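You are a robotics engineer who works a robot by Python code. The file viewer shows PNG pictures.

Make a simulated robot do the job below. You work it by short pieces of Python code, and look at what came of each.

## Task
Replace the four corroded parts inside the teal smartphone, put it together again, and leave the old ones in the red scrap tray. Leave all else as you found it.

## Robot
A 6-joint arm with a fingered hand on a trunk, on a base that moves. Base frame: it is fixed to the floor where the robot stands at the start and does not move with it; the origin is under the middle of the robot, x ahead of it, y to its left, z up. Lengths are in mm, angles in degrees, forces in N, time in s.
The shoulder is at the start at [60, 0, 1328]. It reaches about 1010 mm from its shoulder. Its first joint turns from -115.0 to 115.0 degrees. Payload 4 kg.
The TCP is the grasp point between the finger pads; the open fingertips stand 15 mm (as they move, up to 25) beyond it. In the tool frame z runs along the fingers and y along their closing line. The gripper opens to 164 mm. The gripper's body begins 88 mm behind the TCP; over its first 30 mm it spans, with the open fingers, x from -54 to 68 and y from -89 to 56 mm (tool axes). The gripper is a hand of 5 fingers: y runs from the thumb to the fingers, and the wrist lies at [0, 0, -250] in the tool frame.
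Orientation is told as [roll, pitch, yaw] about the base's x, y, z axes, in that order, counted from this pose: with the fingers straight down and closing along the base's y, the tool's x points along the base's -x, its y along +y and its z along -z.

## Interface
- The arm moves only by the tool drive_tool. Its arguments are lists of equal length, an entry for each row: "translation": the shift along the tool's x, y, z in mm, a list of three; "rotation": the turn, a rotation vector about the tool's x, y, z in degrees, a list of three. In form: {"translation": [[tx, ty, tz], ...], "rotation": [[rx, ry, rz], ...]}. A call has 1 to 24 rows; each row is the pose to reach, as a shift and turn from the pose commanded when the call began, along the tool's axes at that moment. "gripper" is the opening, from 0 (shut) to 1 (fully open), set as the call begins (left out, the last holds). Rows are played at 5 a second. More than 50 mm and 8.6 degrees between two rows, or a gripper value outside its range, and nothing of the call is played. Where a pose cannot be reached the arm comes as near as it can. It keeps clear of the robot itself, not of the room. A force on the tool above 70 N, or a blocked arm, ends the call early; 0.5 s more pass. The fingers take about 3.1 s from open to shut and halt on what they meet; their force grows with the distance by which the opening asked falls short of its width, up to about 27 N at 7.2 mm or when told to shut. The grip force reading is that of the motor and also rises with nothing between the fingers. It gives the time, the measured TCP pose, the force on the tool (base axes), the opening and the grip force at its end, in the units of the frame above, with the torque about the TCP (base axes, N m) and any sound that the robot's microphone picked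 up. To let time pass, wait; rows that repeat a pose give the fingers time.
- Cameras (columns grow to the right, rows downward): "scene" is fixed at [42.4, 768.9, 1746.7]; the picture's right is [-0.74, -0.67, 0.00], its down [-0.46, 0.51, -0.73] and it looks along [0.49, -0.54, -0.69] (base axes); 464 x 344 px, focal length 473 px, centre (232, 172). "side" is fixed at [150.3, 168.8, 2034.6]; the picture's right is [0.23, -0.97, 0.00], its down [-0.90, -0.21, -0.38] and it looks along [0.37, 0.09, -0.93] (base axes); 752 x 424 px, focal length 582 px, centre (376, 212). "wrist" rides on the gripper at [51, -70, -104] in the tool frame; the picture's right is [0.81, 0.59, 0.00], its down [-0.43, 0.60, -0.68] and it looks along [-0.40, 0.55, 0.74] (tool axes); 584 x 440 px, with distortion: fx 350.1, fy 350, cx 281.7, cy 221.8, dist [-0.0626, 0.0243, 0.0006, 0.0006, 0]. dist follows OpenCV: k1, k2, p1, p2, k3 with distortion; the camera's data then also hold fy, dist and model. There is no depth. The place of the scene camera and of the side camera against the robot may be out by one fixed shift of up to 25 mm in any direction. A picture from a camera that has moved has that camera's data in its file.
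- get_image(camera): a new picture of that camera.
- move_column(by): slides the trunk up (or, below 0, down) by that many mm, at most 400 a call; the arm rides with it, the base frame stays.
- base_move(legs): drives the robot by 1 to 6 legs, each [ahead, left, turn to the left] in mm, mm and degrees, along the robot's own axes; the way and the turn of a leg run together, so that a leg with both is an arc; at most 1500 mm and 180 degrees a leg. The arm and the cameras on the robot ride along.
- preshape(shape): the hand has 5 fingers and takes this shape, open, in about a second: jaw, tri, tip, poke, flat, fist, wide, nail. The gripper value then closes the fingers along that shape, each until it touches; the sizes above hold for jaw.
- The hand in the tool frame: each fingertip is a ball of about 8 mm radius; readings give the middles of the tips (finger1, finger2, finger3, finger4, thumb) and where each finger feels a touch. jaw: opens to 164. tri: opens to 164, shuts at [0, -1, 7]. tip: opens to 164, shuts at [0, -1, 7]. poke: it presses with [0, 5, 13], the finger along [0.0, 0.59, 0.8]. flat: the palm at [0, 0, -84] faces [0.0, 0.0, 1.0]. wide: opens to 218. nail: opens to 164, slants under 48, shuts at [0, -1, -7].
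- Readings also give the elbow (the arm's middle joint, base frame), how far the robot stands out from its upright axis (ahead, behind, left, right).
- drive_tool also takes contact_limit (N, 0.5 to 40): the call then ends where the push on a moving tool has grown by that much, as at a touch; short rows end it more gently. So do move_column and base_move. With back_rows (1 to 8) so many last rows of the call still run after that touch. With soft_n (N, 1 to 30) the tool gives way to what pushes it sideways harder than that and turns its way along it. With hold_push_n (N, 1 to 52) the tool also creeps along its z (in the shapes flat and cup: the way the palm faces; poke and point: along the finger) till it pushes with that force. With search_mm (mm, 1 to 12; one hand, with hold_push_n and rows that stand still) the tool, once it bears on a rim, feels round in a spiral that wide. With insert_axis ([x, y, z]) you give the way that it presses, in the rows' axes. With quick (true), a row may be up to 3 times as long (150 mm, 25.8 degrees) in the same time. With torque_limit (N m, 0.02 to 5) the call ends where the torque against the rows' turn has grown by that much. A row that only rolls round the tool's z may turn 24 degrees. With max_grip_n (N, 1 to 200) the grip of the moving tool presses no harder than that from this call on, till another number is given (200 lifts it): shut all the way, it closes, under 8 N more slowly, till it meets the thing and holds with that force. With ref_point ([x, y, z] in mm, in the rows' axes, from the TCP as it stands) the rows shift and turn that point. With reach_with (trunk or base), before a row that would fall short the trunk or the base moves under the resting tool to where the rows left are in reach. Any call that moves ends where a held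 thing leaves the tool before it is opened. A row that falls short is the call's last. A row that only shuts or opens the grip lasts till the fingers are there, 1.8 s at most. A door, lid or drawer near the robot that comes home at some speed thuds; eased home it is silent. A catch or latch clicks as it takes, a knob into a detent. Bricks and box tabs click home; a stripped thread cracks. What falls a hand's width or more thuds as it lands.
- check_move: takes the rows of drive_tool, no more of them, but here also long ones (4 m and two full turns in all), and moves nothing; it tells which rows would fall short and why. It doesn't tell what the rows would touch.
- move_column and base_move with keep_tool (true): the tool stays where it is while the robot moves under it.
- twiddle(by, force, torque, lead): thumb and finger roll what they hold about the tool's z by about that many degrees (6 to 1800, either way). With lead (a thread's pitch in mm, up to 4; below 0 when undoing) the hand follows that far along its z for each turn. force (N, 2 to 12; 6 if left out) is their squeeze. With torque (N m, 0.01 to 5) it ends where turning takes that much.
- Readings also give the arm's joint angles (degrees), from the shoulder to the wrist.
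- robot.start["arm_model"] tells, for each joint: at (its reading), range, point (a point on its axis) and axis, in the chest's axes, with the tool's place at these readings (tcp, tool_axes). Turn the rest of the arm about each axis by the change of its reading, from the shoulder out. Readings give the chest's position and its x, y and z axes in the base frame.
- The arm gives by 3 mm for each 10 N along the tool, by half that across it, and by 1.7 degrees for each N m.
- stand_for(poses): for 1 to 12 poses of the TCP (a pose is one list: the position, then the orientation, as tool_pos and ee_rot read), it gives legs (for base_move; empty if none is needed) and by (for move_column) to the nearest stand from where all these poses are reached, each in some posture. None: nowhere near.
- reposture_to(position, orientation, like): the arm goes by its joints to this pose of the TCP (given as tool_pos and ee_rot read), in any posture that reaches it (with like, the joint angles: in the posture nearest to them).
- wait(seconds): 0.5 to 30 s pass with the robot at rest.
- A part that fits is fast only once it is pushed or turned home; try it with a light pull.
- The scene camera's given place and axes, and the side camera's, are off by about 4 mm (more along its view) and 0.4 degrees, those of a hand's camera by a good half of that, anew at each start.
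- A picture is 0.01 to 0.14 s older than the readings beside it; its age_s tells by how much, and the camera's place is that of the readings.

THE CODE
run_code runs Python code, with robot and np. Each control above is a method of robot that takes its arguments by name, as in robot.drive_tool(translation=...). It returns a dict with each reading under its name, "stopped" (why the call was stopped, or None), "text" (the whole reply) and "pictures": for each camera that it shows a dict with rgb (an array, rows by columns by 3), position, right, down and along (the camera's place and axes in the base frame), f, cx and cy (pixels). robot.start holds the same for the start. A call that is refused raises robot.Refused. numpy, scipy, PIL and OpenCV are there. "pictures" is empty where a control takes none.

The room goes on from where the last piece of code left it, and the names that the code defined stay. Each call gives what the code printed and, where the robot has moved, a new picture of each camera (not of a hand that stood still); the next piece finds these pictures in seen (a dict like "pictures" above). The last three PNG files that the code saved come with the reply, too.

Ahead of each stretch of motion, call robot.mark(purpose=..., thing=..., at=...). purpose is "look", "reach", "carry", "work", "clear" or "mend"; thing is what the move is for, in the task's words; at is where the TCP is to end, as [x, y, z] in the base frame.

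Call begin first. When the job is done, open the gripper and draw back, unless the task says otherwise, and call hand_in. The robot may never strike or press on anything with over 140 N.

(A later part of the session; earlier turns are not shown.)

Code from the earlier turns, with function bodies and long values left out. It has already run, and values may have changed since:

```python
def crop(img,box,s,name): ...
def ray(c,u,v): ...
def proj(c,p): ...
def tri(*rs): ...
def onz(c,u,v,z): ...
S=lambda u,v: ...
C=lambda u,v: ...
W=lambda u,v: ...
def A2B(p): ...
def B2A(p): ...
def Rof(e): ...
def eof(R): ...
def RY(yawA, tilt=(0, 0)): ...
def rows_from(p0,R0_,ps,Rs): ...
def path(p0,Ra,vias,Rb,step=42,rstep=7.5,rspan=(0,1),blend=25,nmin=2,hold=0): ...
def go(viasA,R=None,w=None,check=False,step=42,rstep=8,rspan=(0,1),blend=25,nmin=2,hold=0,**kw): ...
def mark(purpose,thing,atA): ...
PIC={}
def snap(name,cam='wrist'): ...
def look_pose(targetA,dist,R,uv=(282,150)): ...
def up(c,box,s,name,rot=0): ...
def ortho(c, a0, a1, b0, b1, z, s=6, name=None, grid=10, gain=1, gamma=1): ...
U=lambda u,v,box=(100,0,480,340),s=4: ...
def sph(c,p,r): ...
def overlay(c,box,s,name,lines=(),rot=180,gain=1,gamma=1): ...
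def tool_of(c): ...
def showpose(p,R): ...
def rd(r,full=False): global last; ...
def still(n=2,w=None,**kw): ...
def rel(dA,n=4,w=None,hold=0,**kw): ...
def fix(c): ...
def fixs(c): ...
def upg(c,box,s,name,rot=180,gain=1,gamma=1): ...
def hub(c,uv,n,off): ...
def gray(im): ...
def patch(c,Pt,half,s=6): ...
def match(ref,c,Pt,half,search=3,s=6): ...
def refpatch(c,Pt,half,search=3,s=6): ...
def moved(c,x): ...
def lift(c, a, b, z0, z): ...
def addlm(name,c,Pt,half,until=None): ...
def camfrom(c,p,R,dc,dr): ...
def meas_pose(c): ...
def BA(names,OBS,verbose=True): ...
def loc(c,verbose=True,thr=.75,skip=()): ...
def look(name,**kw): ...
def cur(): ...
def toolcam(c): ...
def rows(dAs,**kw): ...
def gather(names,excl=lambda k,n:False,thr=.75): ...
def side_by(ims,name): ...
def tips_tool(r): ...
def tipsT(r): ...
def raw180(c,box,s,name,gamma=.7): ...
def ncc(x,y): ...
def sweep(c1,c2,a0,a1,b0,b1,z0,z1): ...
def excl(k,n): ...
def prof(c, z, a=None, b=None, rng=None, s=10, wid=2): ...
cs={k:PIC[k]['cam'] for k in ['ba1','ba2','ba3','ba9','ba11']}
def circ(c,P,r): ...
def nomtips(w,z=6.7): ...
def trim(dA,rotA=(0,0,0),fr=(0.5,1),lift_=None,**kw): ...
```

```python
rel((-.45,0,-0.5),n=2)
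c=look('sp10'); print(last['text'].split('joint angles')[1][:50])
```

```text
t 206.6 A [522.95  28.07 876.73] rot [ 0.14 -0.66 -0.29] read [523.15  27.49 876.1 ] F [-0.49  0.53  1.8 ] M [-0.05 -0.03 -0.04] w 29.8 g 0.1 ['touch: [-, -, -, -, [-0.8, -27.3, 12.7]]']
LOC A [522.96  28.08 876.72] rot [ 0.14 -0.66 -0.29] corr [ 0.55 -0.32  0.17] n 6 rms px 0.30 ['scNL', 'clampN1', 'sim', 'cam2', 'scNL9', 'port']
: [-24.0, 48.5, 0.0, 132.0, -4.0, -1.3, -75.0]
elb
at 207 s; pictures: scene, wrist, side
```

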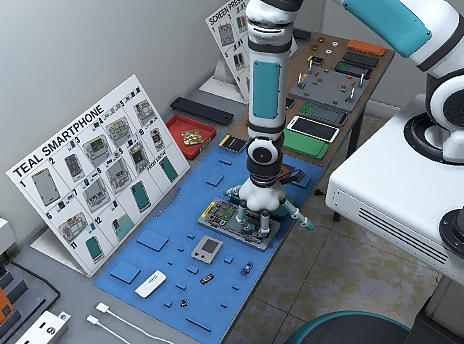

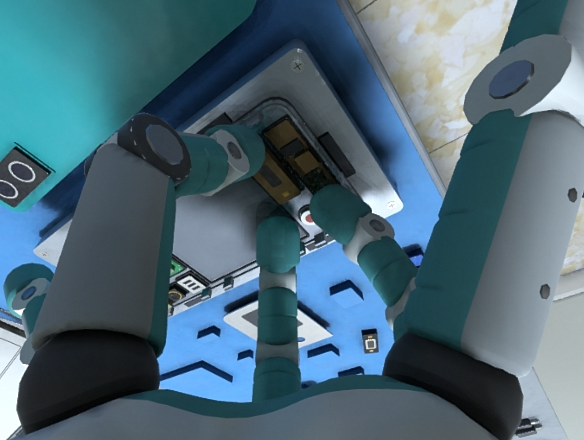

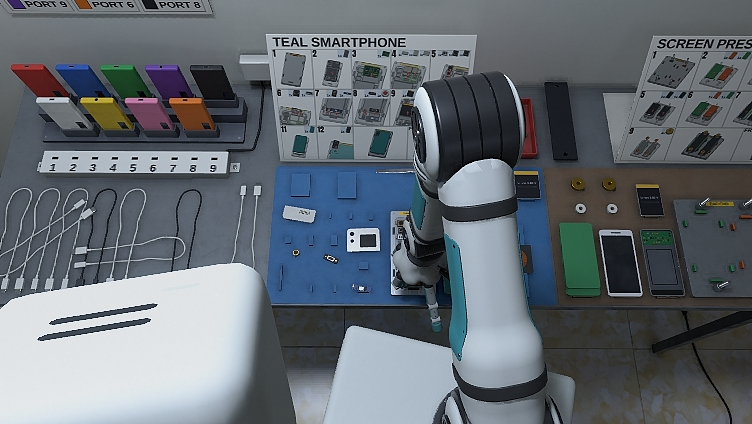

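```python
rows([(0.2,0,.55)]*7,w=2,max_grip_n=1)
print(last['fingertips'])
```

```text
t 208.9 A [523.48  28.66 877.72] rot [ 0.03 -0.65 -0.26] read [523.96  29.15 878.  ] F [0.59 1.2  0.8 ] M [-0.04 -0.02  0.06] w 17.6 g 0.8 ['mean force: [-0.09, 1.23, 0.43]', 'touch: [-, [5.7, 9.9, 15.3], [-6.7, 9.8, 14.9], -, [4.2, -20.9, 14.4]]']
[[109.6, -35.3, -8.1], [8.3, 11.0, 6.0], [-8.0, 9.8, 6.2], [-109.1, -35.4, -8.1], [-0.2, -19.7, 5.9]]
at 209 s; pictures: scene, wrist, side
```

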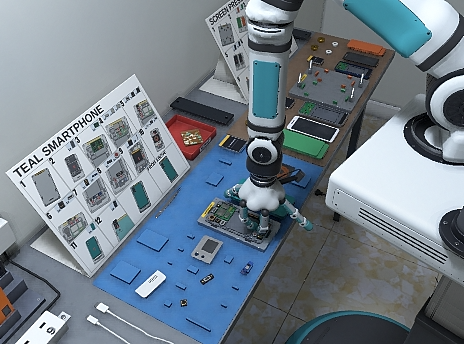

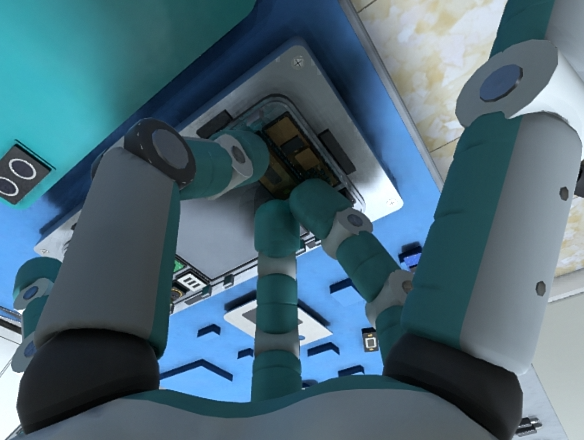

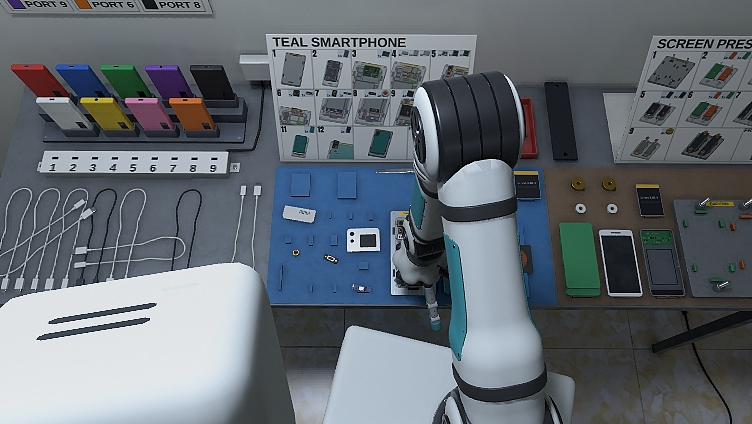

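```python
rel((0,0.3,-1.0),n=3)
print(last['fingertips'])
```

```text
t 209.6 A [523.51  28.8  877.62] rot [ 0.03 -0.64 -0.26] read [524.    29.34 877.9 ] F [-0.01  0.41  1.9 ] M [-0.05 -0.04 -0.01] w 17.4 g 0.7 ['touch: [-, [6.5, 10.1, 14.5], [-6.1, 10.2, 14.3], -, [2.7, -20.2, 15.5]]']
[[106.8, -34.7, -5.0], [8.3, 11.0, 6.0], [-8.0, 9.8, 6.2], [-109.1, -35.4, -8.1], [-0.2, -19.7, 5.9]]
at 210 s; pictures: scene, wrist, side
```

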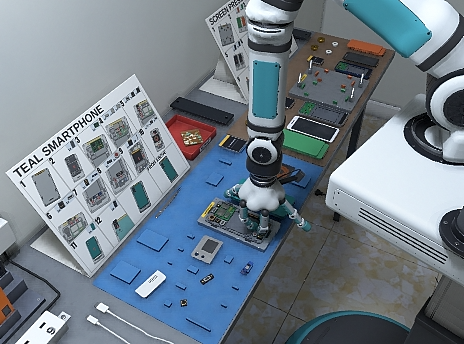

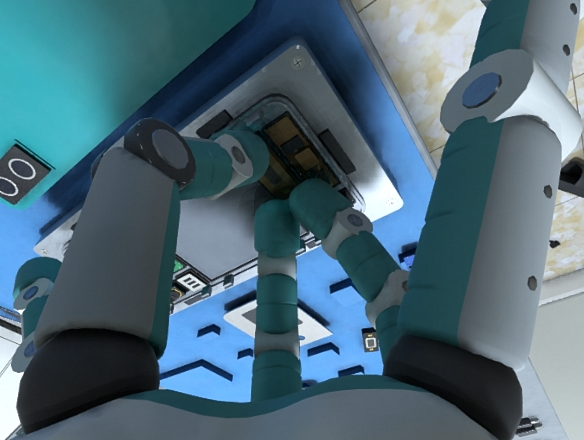

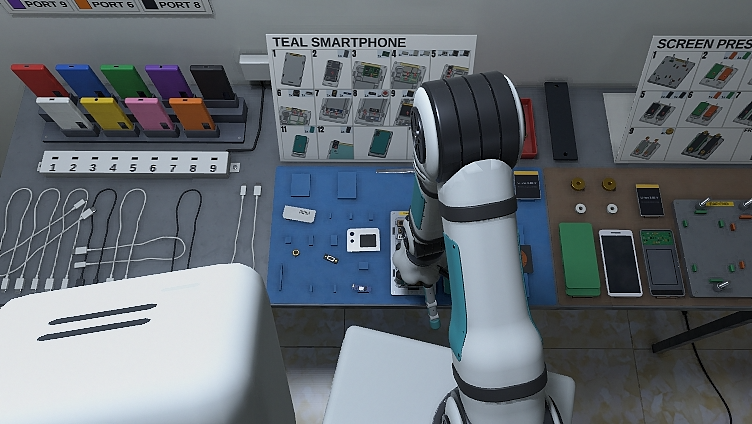

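```python
rel((0,0,-1.0),n=2,hold=1)
print(last['fingertips'])
```

```text
t 210.3 A [523.7   28.19 877.47] rot [ 0.02 -0.59 -0.25] read [524.32  28.96 877.5 ] F [-0.57  0.65  5.2 ] M [-0.04  0.02 -0.05] w 17.9 g 0.9 ['touch: [-, [6.1, 9.7, 15.5], [-5.3, 9.6, 15.5], -, [3.4, -19.9, 14.6]]']
[[106.8, -34.7, -5.0], [8.3, 11.0, 6.0], [-8.0, 9.8, 6.2], [-109.1, -35.4, -8.1], [-0.2, -19.7, 5.9]]
at 210 s; pictures: scene, wrist, side
```

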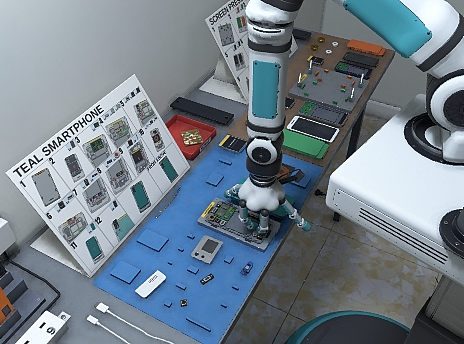

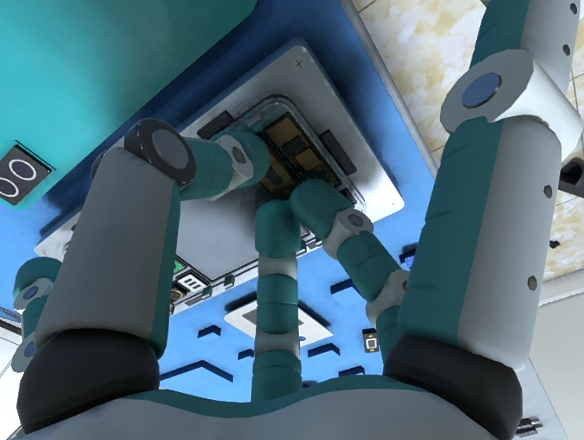

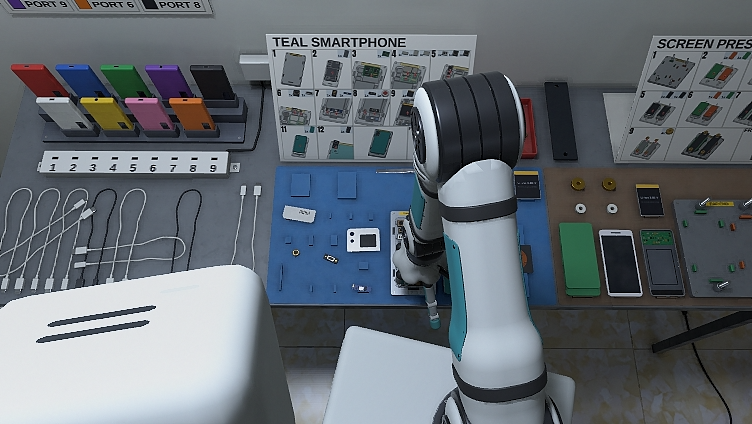

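```python
mark('mend','corroded speaker',(523.3,28.6,877))
trim((-.2,0,1.1),fr=(1,1,1,1,1,1),lift_=(1.3,1.5,1.5,1,.4,0),w=28)
c=look('sp11'); print(last['fingertips'])
```

```text
t 211.7 A [523.38  28.46 876.77] rot [ 0.04 -0.63 -0.26] read [523.13  27.8  877.4 ] F [-0.1  -1.72  0.6 ] M [-0.02  0.04  0.04] w 28.0 g 0.1 ['touch: [-, -, -, -, [-0.7, -22.5, 14.0]]']
LOC A [523.38  28.46 876.78] rot [ 0.04 -0.63 -0.26] corr [ 0.39  0.13 -0.44] n 5 rms px 0.23 ['scNL', 'clampN1', 'sim', 'scNL9', 'port']
[[113.2, -36.7, -11.2], [13.8, 18.5, 7.2], [-13.8, 17.8, 6.4], [-109.7, -36.1, -9.1], [0.5, -22.4, 6.3]]
at 212 s; pictures: scene, wrist, side
```

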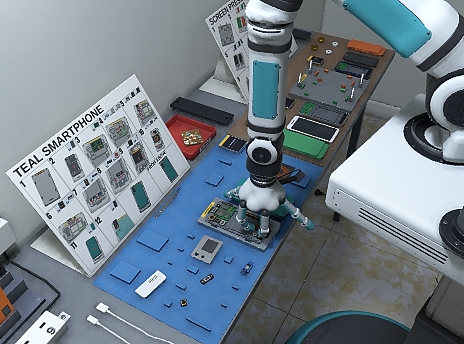

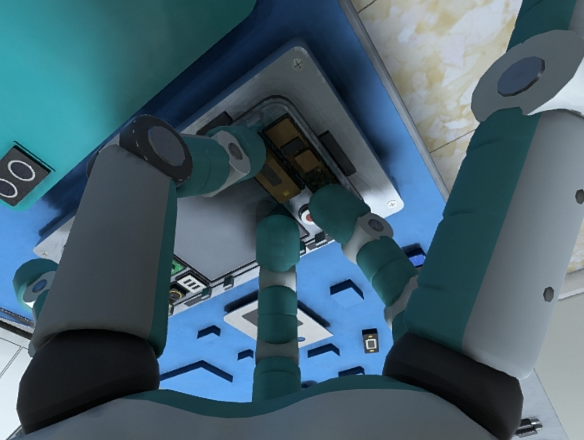

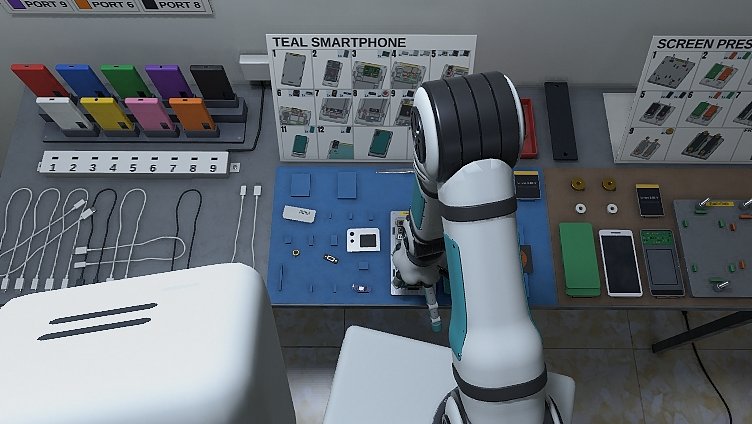

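```python
rows([(0,0,.2)]*7,w=2,max_grip_n=1)
print(last['fingertips'])
```

```text
t 213.8 A [523.76  28.98 877.43] rot [ 0.12 -0.76 -0.25] read [522.08  28.15 877.9 ] F [-0.3   0.89  2.  ] M [ 0.02  0.01 -0.02] w 15.8 g 1.2 ['mean force: [-0.02, 1.51, 2.98]', 'touch: [-, [5.6, 10.5, 15.6], [-5.3, 9.3, 15.3], -, [0.9, -20.8, 16.5]]']
[[111.1, -35.6, -8.8], [8.3, 9.6, 7.1], [-7.2, 10.3, 7.6], [-106.6, -35.1, -4.7], [-0.6, -21.2, 6.7]]
at 214 s; pictures: scene, wrist, side
```

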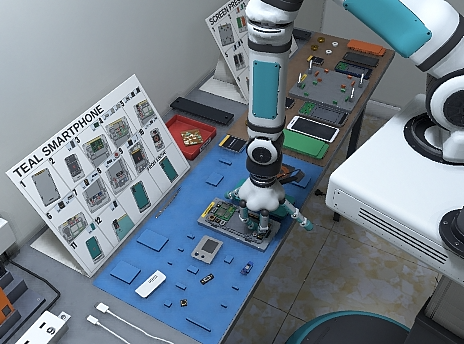

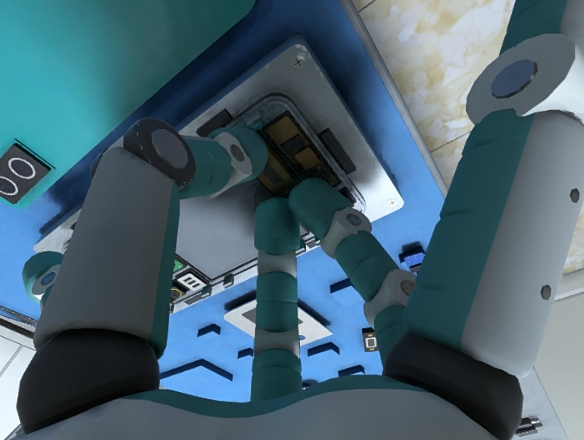

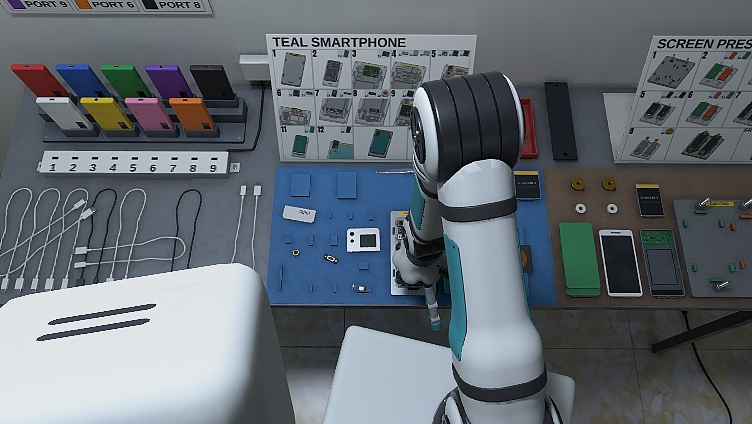

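```python
mark('work','corroded speaker',(523.5,28.8,883))
still(2,w=2,max_grip_n=12)
print(last['fingertips'])
```

```text
t 214.7 A [523.75  29.03 877.51] rot [ 0.17 -0.81 -0.25] read [522.08  28.15 878.1 ] F [0.52 0.9  2.6 ] M [ 0.05 -0.04 -0.04] w 14.9 g 12.2 ['mean force: [0.12, 2.04, 2.82]', 'touch: [-, [5.9, 9.5, 16.4], [-5.8, 9.6, 15.3], -, [0.6, -22.4, 16.0]]']
[[101.1, -33.4, -1.3], [8.3, 9.6, 7.1], [-7.4, 9.9, 7.8], [-102.2, -33.3, -0.9], [-0.6, -21.2, 6.7]]
at 215 s; pictures: scene, wrist, side
```

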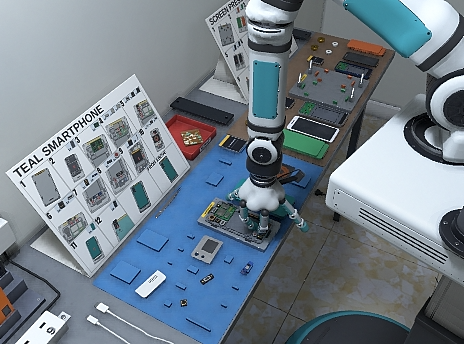

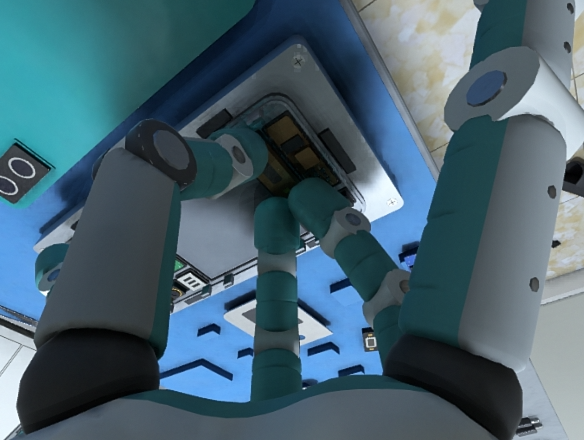

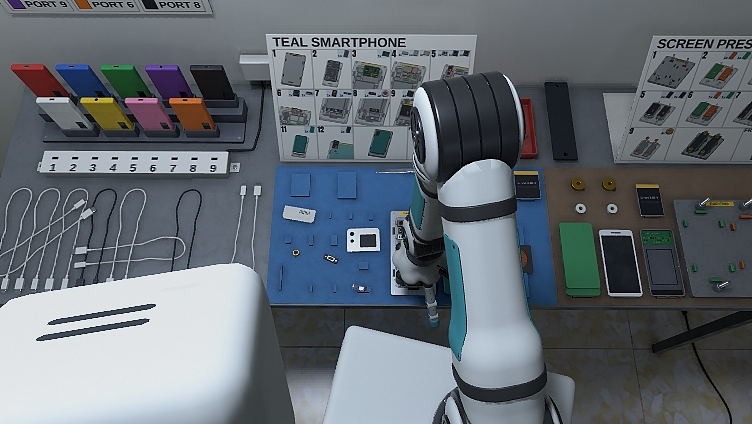

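```python
r=rows([(0,.6,1),(0,.7,2.3),(0,.7,3.6),(0,.7,5)])
print(last['fingertips'])
if 'pop' in r['text'] and not r['stopped']:
    mark('carry','corroded speaker',(523.5,29,893))
    r=rel((0,0,11),n=3,max_grip_n=6); print(last['fingertips'])
c=look('sp12')
raw180(c,(220,150,380,310),6,'a.png',.55)
```

```text
t 215.8 A [523.5   29.37 881.29] rot [ 0.07 -0.71 -0.26] read [524.33  28.54 881.2 ] F [-0.54  0.33  0.4 ] M [-0.03  0.02 -0.01] w 14.9 g 12.3 ['touch: [-, [5.7, 9.7, 15.4], [-4.8, 9.6, 16.3], -, [0.4, -21.5, 15.6]]', 'heard: pop']
[[92.8, -30.8, 3.8], [8.3, 9.6, 7.1], [-7.4, 9.9, 7.8], [-88.6, -28.7, 5.2], [-0.6, -21.2, 6.7]]
t 216.7 A [523.65  28.69 892.52] rot [ 0.05 -0.72 -0.28] read [522.76  27.99 892.4 ] F [ 0.14 -1.57  0.8 ] M [ 0.01 -0.02  0.  ] w 14.9 g 6.2 ['touch: [-, [6.1, 8.9, 15.0], [-4.8, 9.4, 16.3], -, [1.6, -24.1, 15.9]]']
[[88.5, -29.0, 5.2], [8.3, 9.6, 7.1], [-7.4, 9.9, 7.8], [-88.6, -28.7, 5.2], [-0.6, -21.2, 6.7]]
LOC A [523.66  28.7  892.5 ] rot [ 0.05 -0.73 -0.28] corr [ 0.22  0.47 -0.33] n 6 rms px 0.24 ['scNL', 'clampN1', 'sim', 'cam2', 'scNL9', 'port']
at 217 s; pictures: scene, wrist, side, a.png
```

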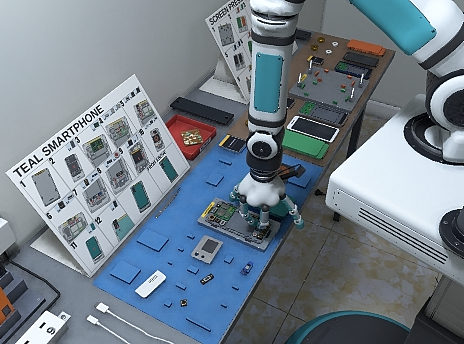

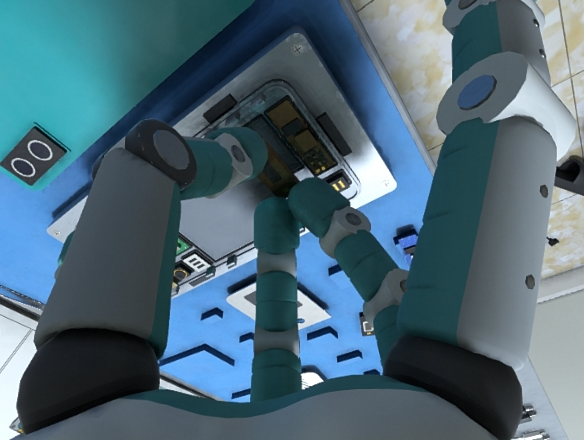

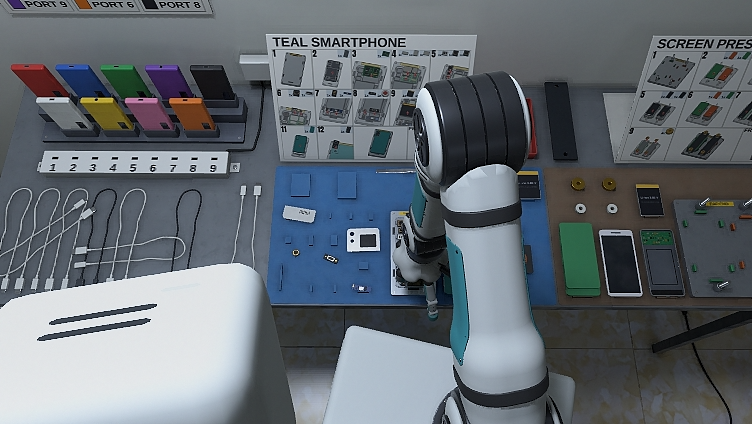

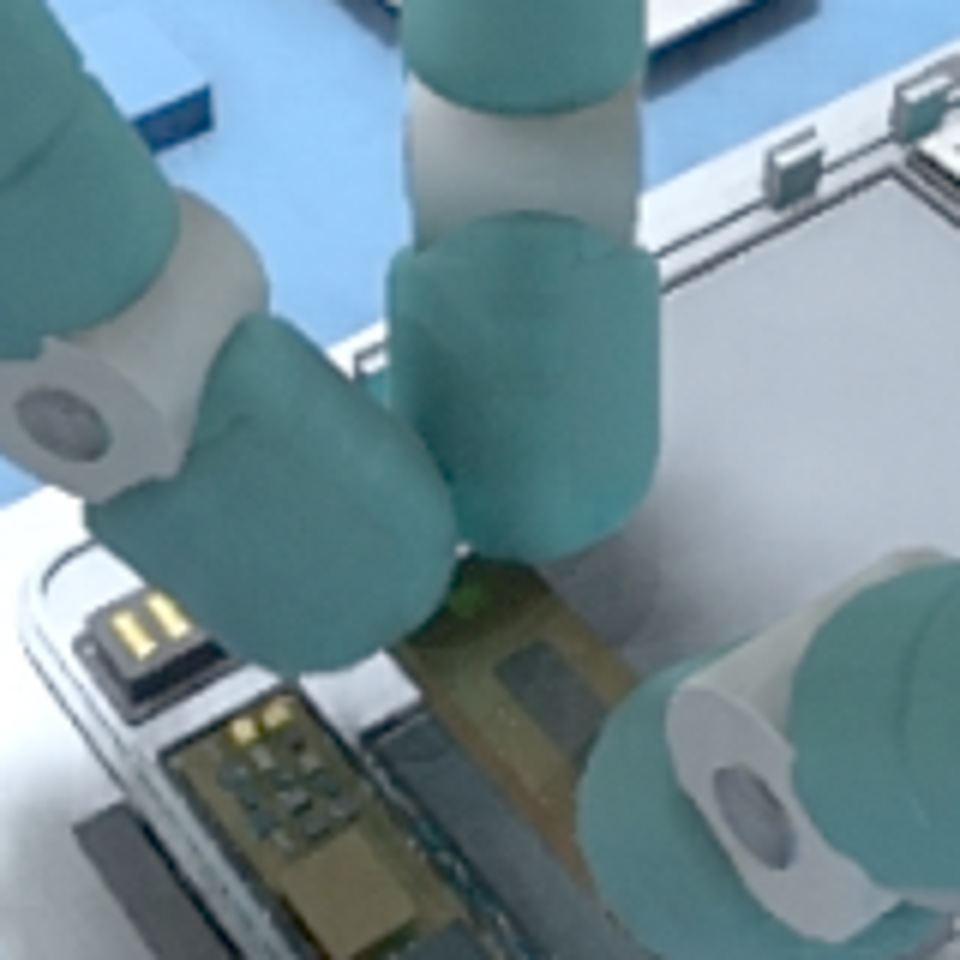

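```python
mark('carry','corroded speaker',(897,-163,864))
go([(600,-40,912),(800,-165,912),(897,-163,890)],RY(-45),step=34,max_grip_n=4)
print(last['fingertips'])
r=rel((0,0,-5),n=3,max_grip_n=1.5); print(last['fingertips'])
c=look('sp13')
side_by([ortho(c['cam'],790,970,-270,-90,849,4,'',20)],'a.png')
```

```text
t 220.8 A [ 896.87 -162.74  889.49] rot [  0.1   -0.19 -45.24] read [ 897.27 -162.58  889.6 ] F [ 0.96  0.59 -0.2 ] M [-0.01 -0.03  0.01] w 15.1 g 4.0 ['touch: [-, [6.0, 8.2, 15.2], [-5.2, 9.3, 16.2], -, [2.1, -23.2, 16.0]]']
[[97.3, -31.7, 0.1], [8.3, 9.6, 7.1], [-7.4, 9.9, 7.8], [-97.4, -32.0, 1.1], [-0.6, -21.2, 6.7]]
t 221.8 A [ 896.58 -161.65  885.02] rot [  0.31   0.18 -45.19] read [ 896.88 -161.15  885.3 ] F [-0.02 -0.1   0.  ] M [-0.   -0.02  0.01] w 14.4 g 2.0 ['touch: [-, [4.6, 9.2, 15.4], [-4.9, 8.8, 15.6], -, [2.3, -23.2, 15.9]]']
[[104.7, -34.1, -3.8], [8.3, 9.6, 7.1], [-7.4, 9.9, 7.8], [-104.5, -33.5, -3.6], [-0.6, -21.2, 6.7]]
LOC A [ 896.58 -161.65  885.02] rot [  0.31   0.18 -45.19] corr [0. 0. 0.] n 0 rms px -1.00 []
at 222 s; pictures: scene, wrist, side, a.png
```

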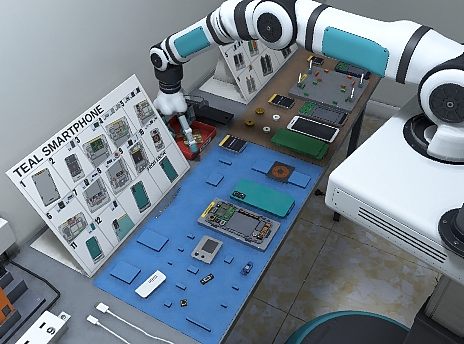

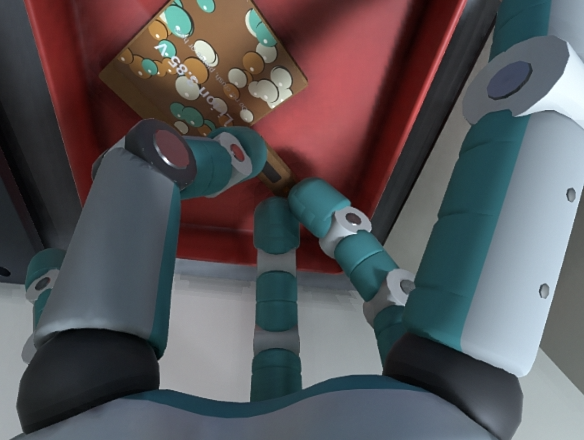

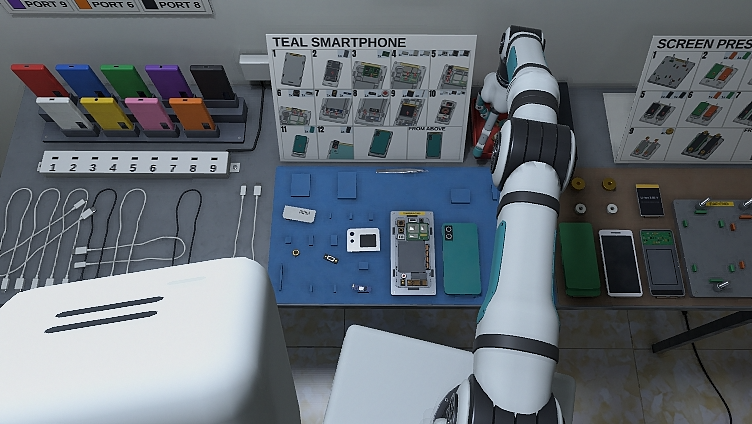

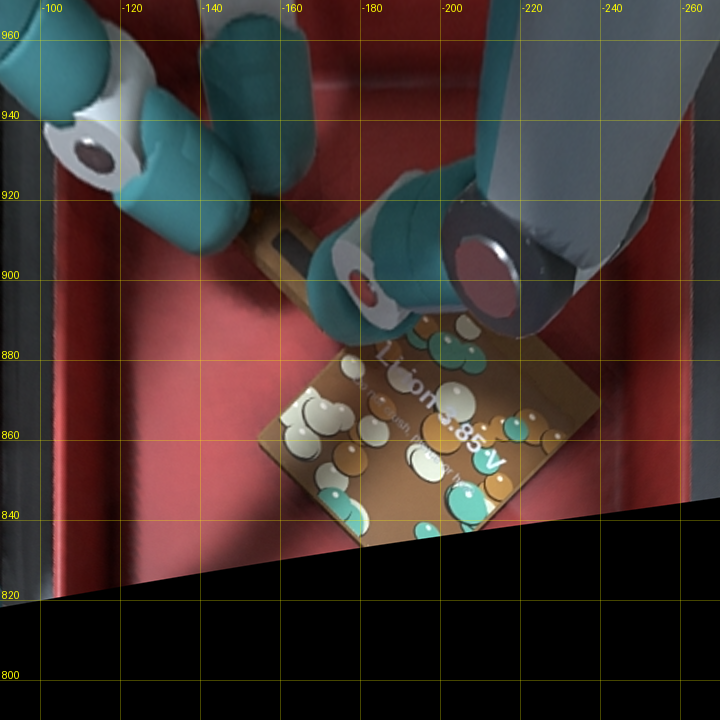

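```python
mark('carry','corroded speaker',(910,-163,873.5))
r=go([(910,-163,873.5)],RY(-45),step=6,contact_limit=2.5)
mark('clear','corroded speaker',(905,-165,900))
rows([(0,0,0),(0,0,0),(0,0,6),(-3,-1,18),(-8,-3,30)],w=34)
c=look('sp14')
```

```text
t 223.0 A [ 910.69 -163.77  873.36] rot [ -0.11   0.08 -44.81] read [ 910.43 -163.84  873.5 ] F [0.34 0.13 0.  ] M [-0.01  0.01  0.03] w 14.4 g 1.3 ['touch: [-, [5.1, 9.2, 13.9], [-4.9, 9.0, 15.2], -, [1.9, -22.7, 16.4]]']
t 225.1 A [ 901.6  -166.16  902.4 ] rot [  0.05  -0.04 -44.79] read [ 901.56 -166.57  902.6 ] F [ 0.29 -0.07 -0.8 ] M [ 0.03 -0.02  0.01] w 33.5 g 0.0 []
LOC A [ 901.6  -166.16  902.4 ] rot [  0.05  -0.04 -44.79] corr [0. 0. 0.] n 0 rms px -1.00 []
at 225 s; pictures: scene, wrist, side
```

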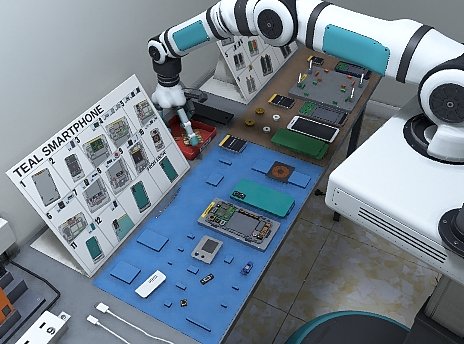

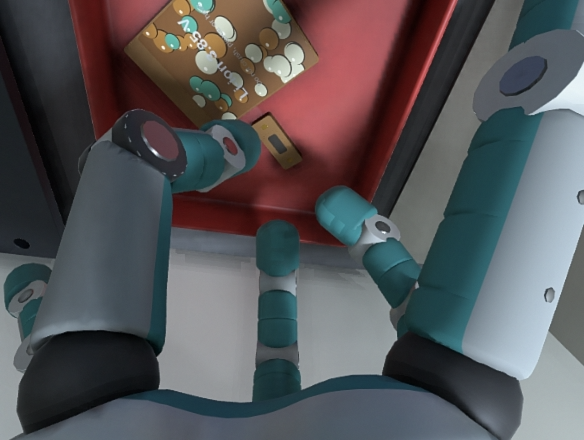

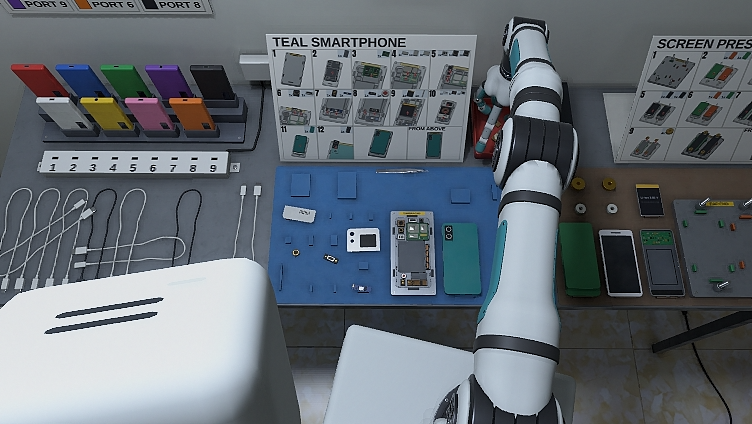

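```python
for k in ['ba11','ba2','ba9','co11','co6','co1','pl11','pl10','bp5','sp1','co13']:
    c=PIC[k]
    if 'cam' in c: print(k,B2A(c['cam']['position']).round(0),proj(c['cam'],A2B((640,58,864)))[0].round(0))
ims=[ortho(PIC[k]['cam'],610,665,38,80,863.7,9,'',5,gamma=.75) for k in ['ba2','co11','ba11','bp5']]
side_by(ims,'a.png')
ims=[ortho(PIC[k]['cam'],610,665,38,80,863.7,9,'',5,gamma=.75) for k in ['sp1','co13','pl10','pl11']]
side_by(ims,'b.png')
```

```text
ba11 [ 511.  -16. 1006.] [177. 230.]
ba2 [513. -21. 994.] [180. 248.]
ba9 [510. -15. 989.] [166. 253.]
co11 [514. -14. 990.] [168. 246.]
co6 [514. -16. 982.] [166. 260.]
co1 [513. -24. 994.] [182. 251.]
pl11 [540. 189. 982.] [177. 283.]
pl10 [559.  88. 996.] [333. 158.]
bp5 [451.  90. 997.] [422. 281.]
sp1 [ 469.   79. 1000.] [426. 258.]
co13 [ 512. -236. 1003.] [357. 373.]
at 225 s; pictures: a.png, b.png
```

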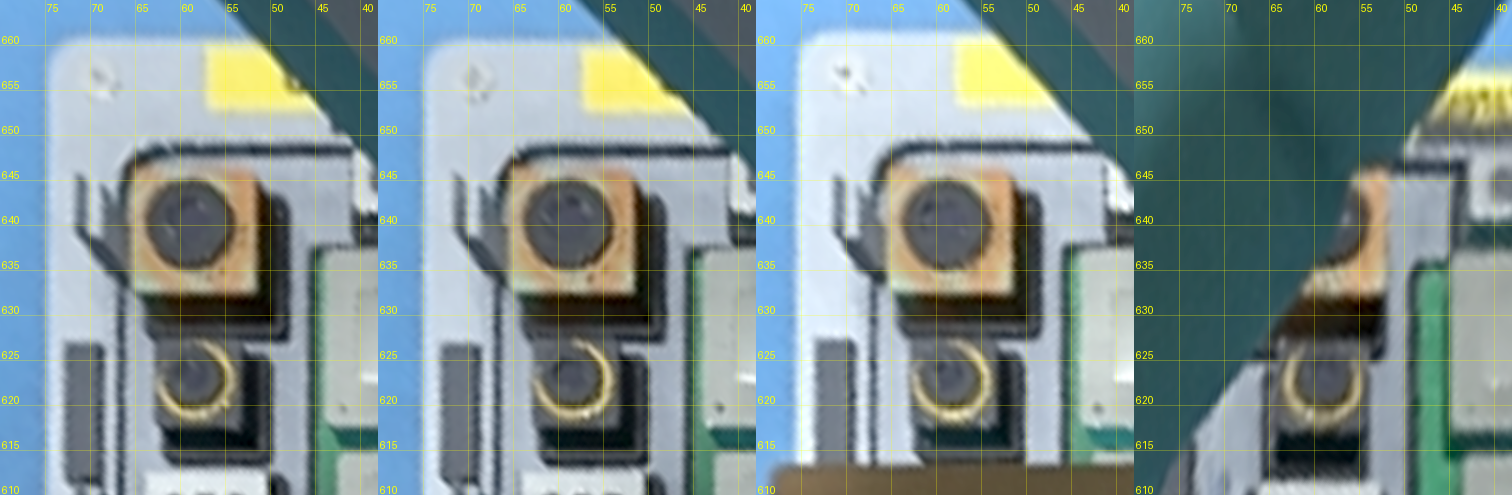

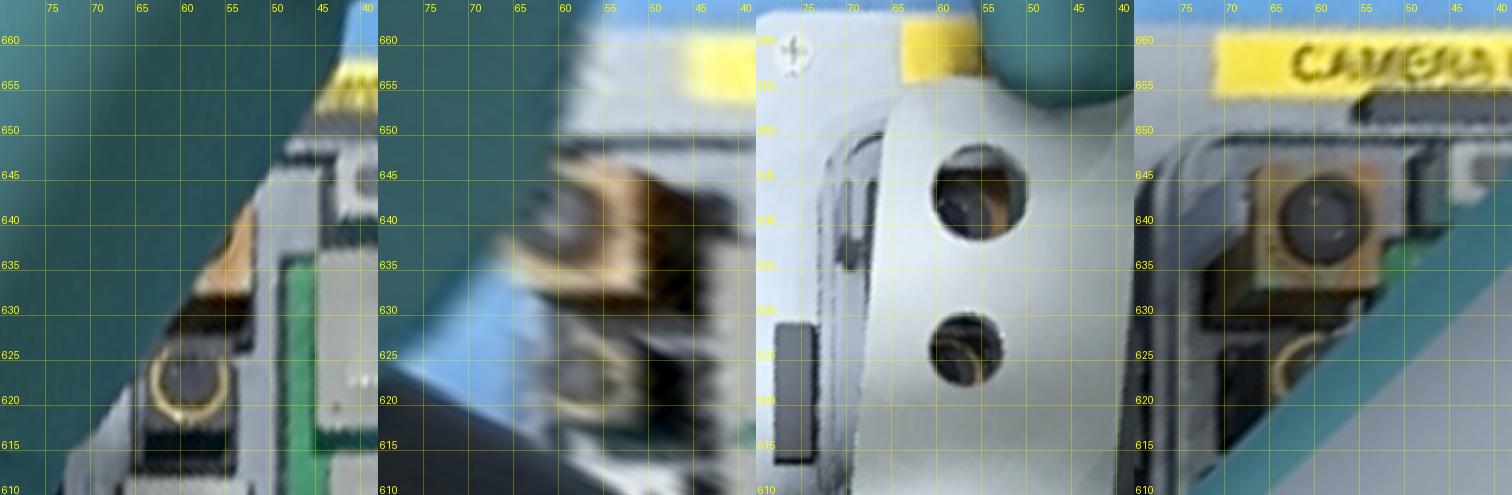

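```python
mark('reach','corroded charging board',(508.1,27,861.6))
go([(790,-160,915),(720,-110,912)],RY(-62),step=42)
rd(robot.preshape(shape='nail'))
go([(560,5,905),(508.1,27,890),(508.1,27,868)],RY(-92),w=9,step=19,blend=14,rspan=(0,.8),max_grip_n=10)
c=look('cb1'); print(last['fingertips'])
raw180(c,(200,130,400,310),5,'a.png',.6)
```

```text
t 226.9 A [ 721.22 -110.43  914.01] rot [  0.08  -0.12 -61.97] read [ 720.7  -110.56  913.  ] F [ 0.92 -0.01 -0.7 ] M [-0.03  0.01  0.02] w 33.5 g 0.1 []
t 227.8 A [ 721.52 -110.24  913.6 ] rot [  0.     0.16 -62.04] read [ 720.89 -110.61  912.7 ] F [-0.27  0.17 -0.5 ] M [ 0.05 -0.02  0.02] w 154.6 g 0.0 []
t 232.2 A [513.09  24.78 890.31] rot [ -0.09  -0.08 -91.94] read [512.98  23.11 889.2 ] F [0.16 0.68 0.6 ] M [ 0.01 -0.01  0.02] w 9.6 g 0.1 ["out of reach, approached as far as the arm can: row 18 (row 18: the arm can't take that pose from this posture; short by 11.0 mm and 0.0 degrees)"]
LOC A [513.09  24.78 890.31] rot [ -0.09  -0.08 -91.94] corr [0.27 0.83 0.78] n 8 rms px 0.22 ['scNL', 'sim', 'scNL9', 'clampNL1', 'clampNL2', 'motor', 'jack', 'port']
[[108.1, -34.1, -7.5], [6.8, 8.8, -8.5], [-7.4, 10.7, -8.1], [-110.2, -36.2, -8.2], [-0.6, -12.5, -7.9]]
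at 232 s; pictures: scene, wrist, side, a.png
```

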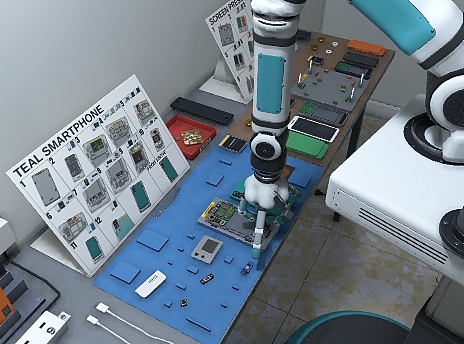

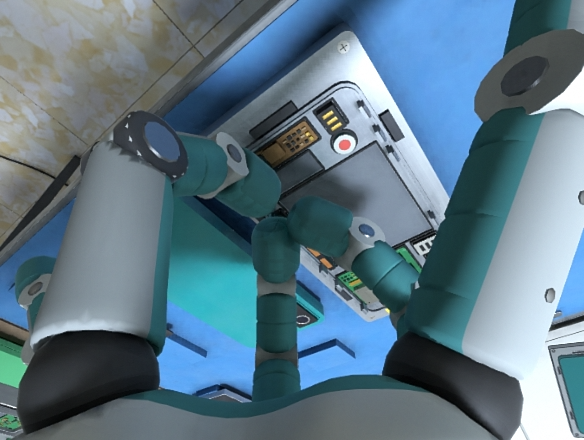

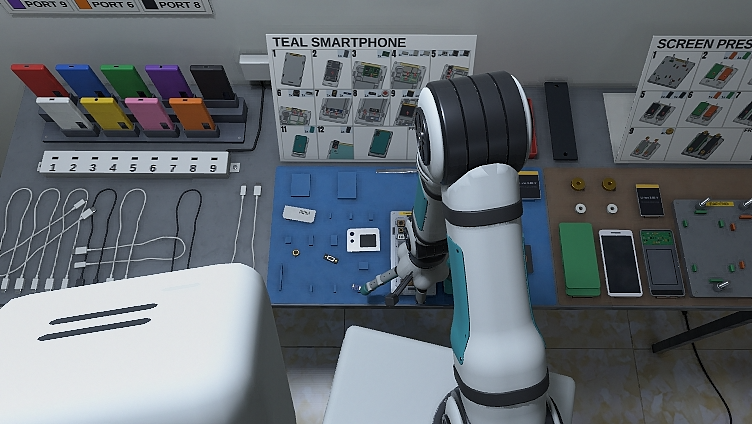

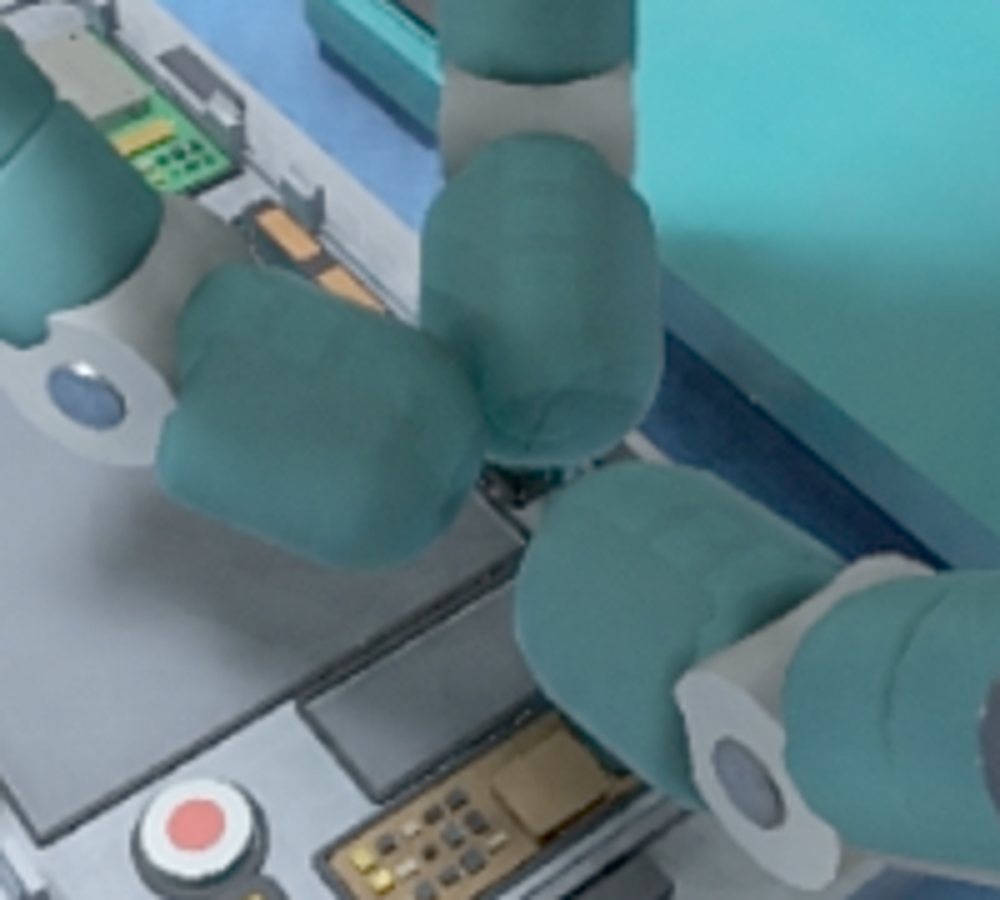

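```python
print(last['text'])
print([ (j['range'],j['at']) for j in robot.start['arm_model']['joints']] if 'joints' in robot.start['arm_model'] else robot.start['arm_model'])
go([(508.1,27,861.6)],RY(-92),step=6,check=True)
P=A2B((508.1,27,861.6)); print(robot.stand_for(poses=[[*P.tolist(),0,0,-92+13.3]])['text'])
```

```text
time: 232.2
tool_pos: [493.9, 140.5, 889.2]
ee_rot: [-0.1, -0.1, -78.5]
force: [0.0, 0.7, 0.6]
moment: [0.01, -0.01, 0.02]
width: 9.6
grasp_force: 0.1
shape: nail
fingertips: [[108.1, -34.1, -7.5], [6.8, 8.8, -8.5], [-7.4, 10.7, -8.1], [-110.2, -36.2, -8.2], [-0.6, -12.5, -7.9]]
joint angles: [-23.8, 45.9, 0.0, 134.3, -1.4, -0.2, 13.8]
elbow: [457.5, 126.5, 1543.7]
out of reach, approached as far as the arm can: row 18 (row 18: the arm can't take that pose from this posture; short by 11.0 mm and 0.0 degrees)
joints allow a turn about the tool's z of: [320.0, -340.0]
trunk travel left (down, up): [-856.0, 134.0]
robot x, y, heading: [142.5, 12.3, 0.3]
stands out: [420.0, 336.0, 308.0, 308.0]
chest position: [143.6, 13.8, 1327.5]
chest axes: [[1.0, 0.0012, -0.0012], [-0.0012, 1.0, -0.0015], [0.0012, 0.0015, 1.0]]
{'at': [27.3, 31.18, 0.0, 119.45, 0.0, 29.35, -117.31], 'range': [[-112.0, 112.0], [-18.0, 155.0], [0.0, 0.0], [2.0, 147.0], [-164.0, 164.0], [-81.0, 81.0], [-172.0, 172.0]], 'point': [[58.4, -0.1, -99.6], [58.3, -0.1, 0.4], [106.9, -25.2, 91.0], [249.9, -99.1, 282.3], [336.5, -143.8, 188.7], [456.6, -205.6, -50.7], [456.7, -205.6, -120.7]], 'axis': [[0.0013, 0.0, -1.0], [0.4587, 0.8886, 0.0006], [0.0, 0.0, 0.0], [0.4587, 0.8886, 0.0006], [0.4368, -0.2249, -0.871], [0.4587, 0.8886, 0.0006], [0.0015, -0.0001, -1.0]], 'slides': [False, False, False, False, False, False, False], 'tcp': [457.0, -205.6, -300.7], 'tool_axes': [[-1.0, -0.0001, -0.0015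], [-0.0001, 1.0, -0.0001], [0.0015, -0.0001, -1.0]]}
7 every row is in reach
fingertips at the last pose, as now bent (base frame): [[432.0, 243.0, 869.0], [495.0, 152.0, 869.0], [500.0, 137.0, 869.0], [474.0, 28.0, 869.0], [475.0, 140.0, 869.0]]
legs: []
by: 0.0
at 232 s; pictures: scene, wrist, side
```

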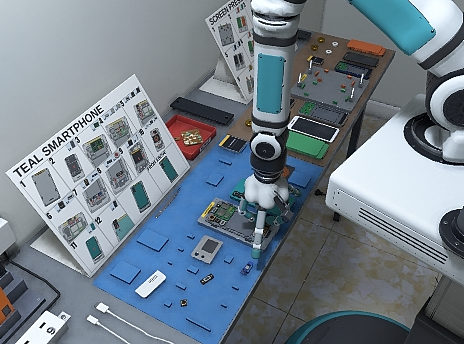

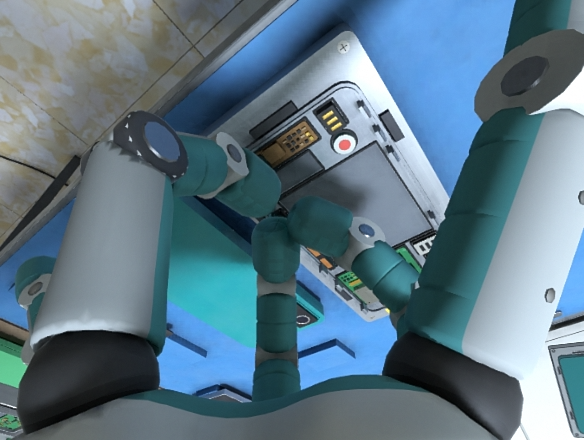

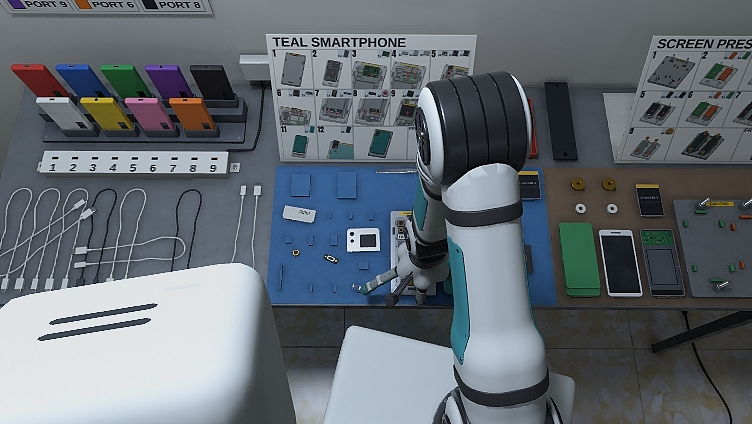

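```python
c=PIC['cb1']
print('port',[sweep(c['cam'],cs[k],504,512,25,33,858,866) for k in ['ba2','ba9']])
go([(508.1,27,876),(508.1,27,866.5)],RY(-92),step=6,blend=5)
c=look('cb2'); print(last['fingertips'],last['joint angles'])
raw180(c,(200,130,400,310),5,'a.png',.6)
```

```text
port [(np.float64(862.3), 0.58), (np.float64(862.4), 0.6)]
t 233.7 A [508.5   27.08 866.58] rot [ -0.05  -0.18 -92.01] read [507.58  27.67 866.6 ] F [ 0.3  -0.48  0.4 ] M [-0.02 -0.04  0.  ] w 9.2 g 0.1 []
LOC A [508.49  27.08 866.59] rot [ -0.05  -0.18 -92.01] corr [0.58 0.07 0.04] n 7 rms px 0.25 ['scNL', 'gold', 'scNL9', 'clampNL1', 'clampNL2', 'motor', 'jack']
[[113.1, -36.2, -10.8], [7.4, 9.4, -6.4], [-8.1, 9.5, -7.4], [-112.9, -36.9, -10.4], [0.2, -13.1, -6.7]] [-24.5, 50.3, 0.0, 132.7, 2.7, -3.0, 10.4]
at 234 s; pictures: scene, wrist, side, a.png
```

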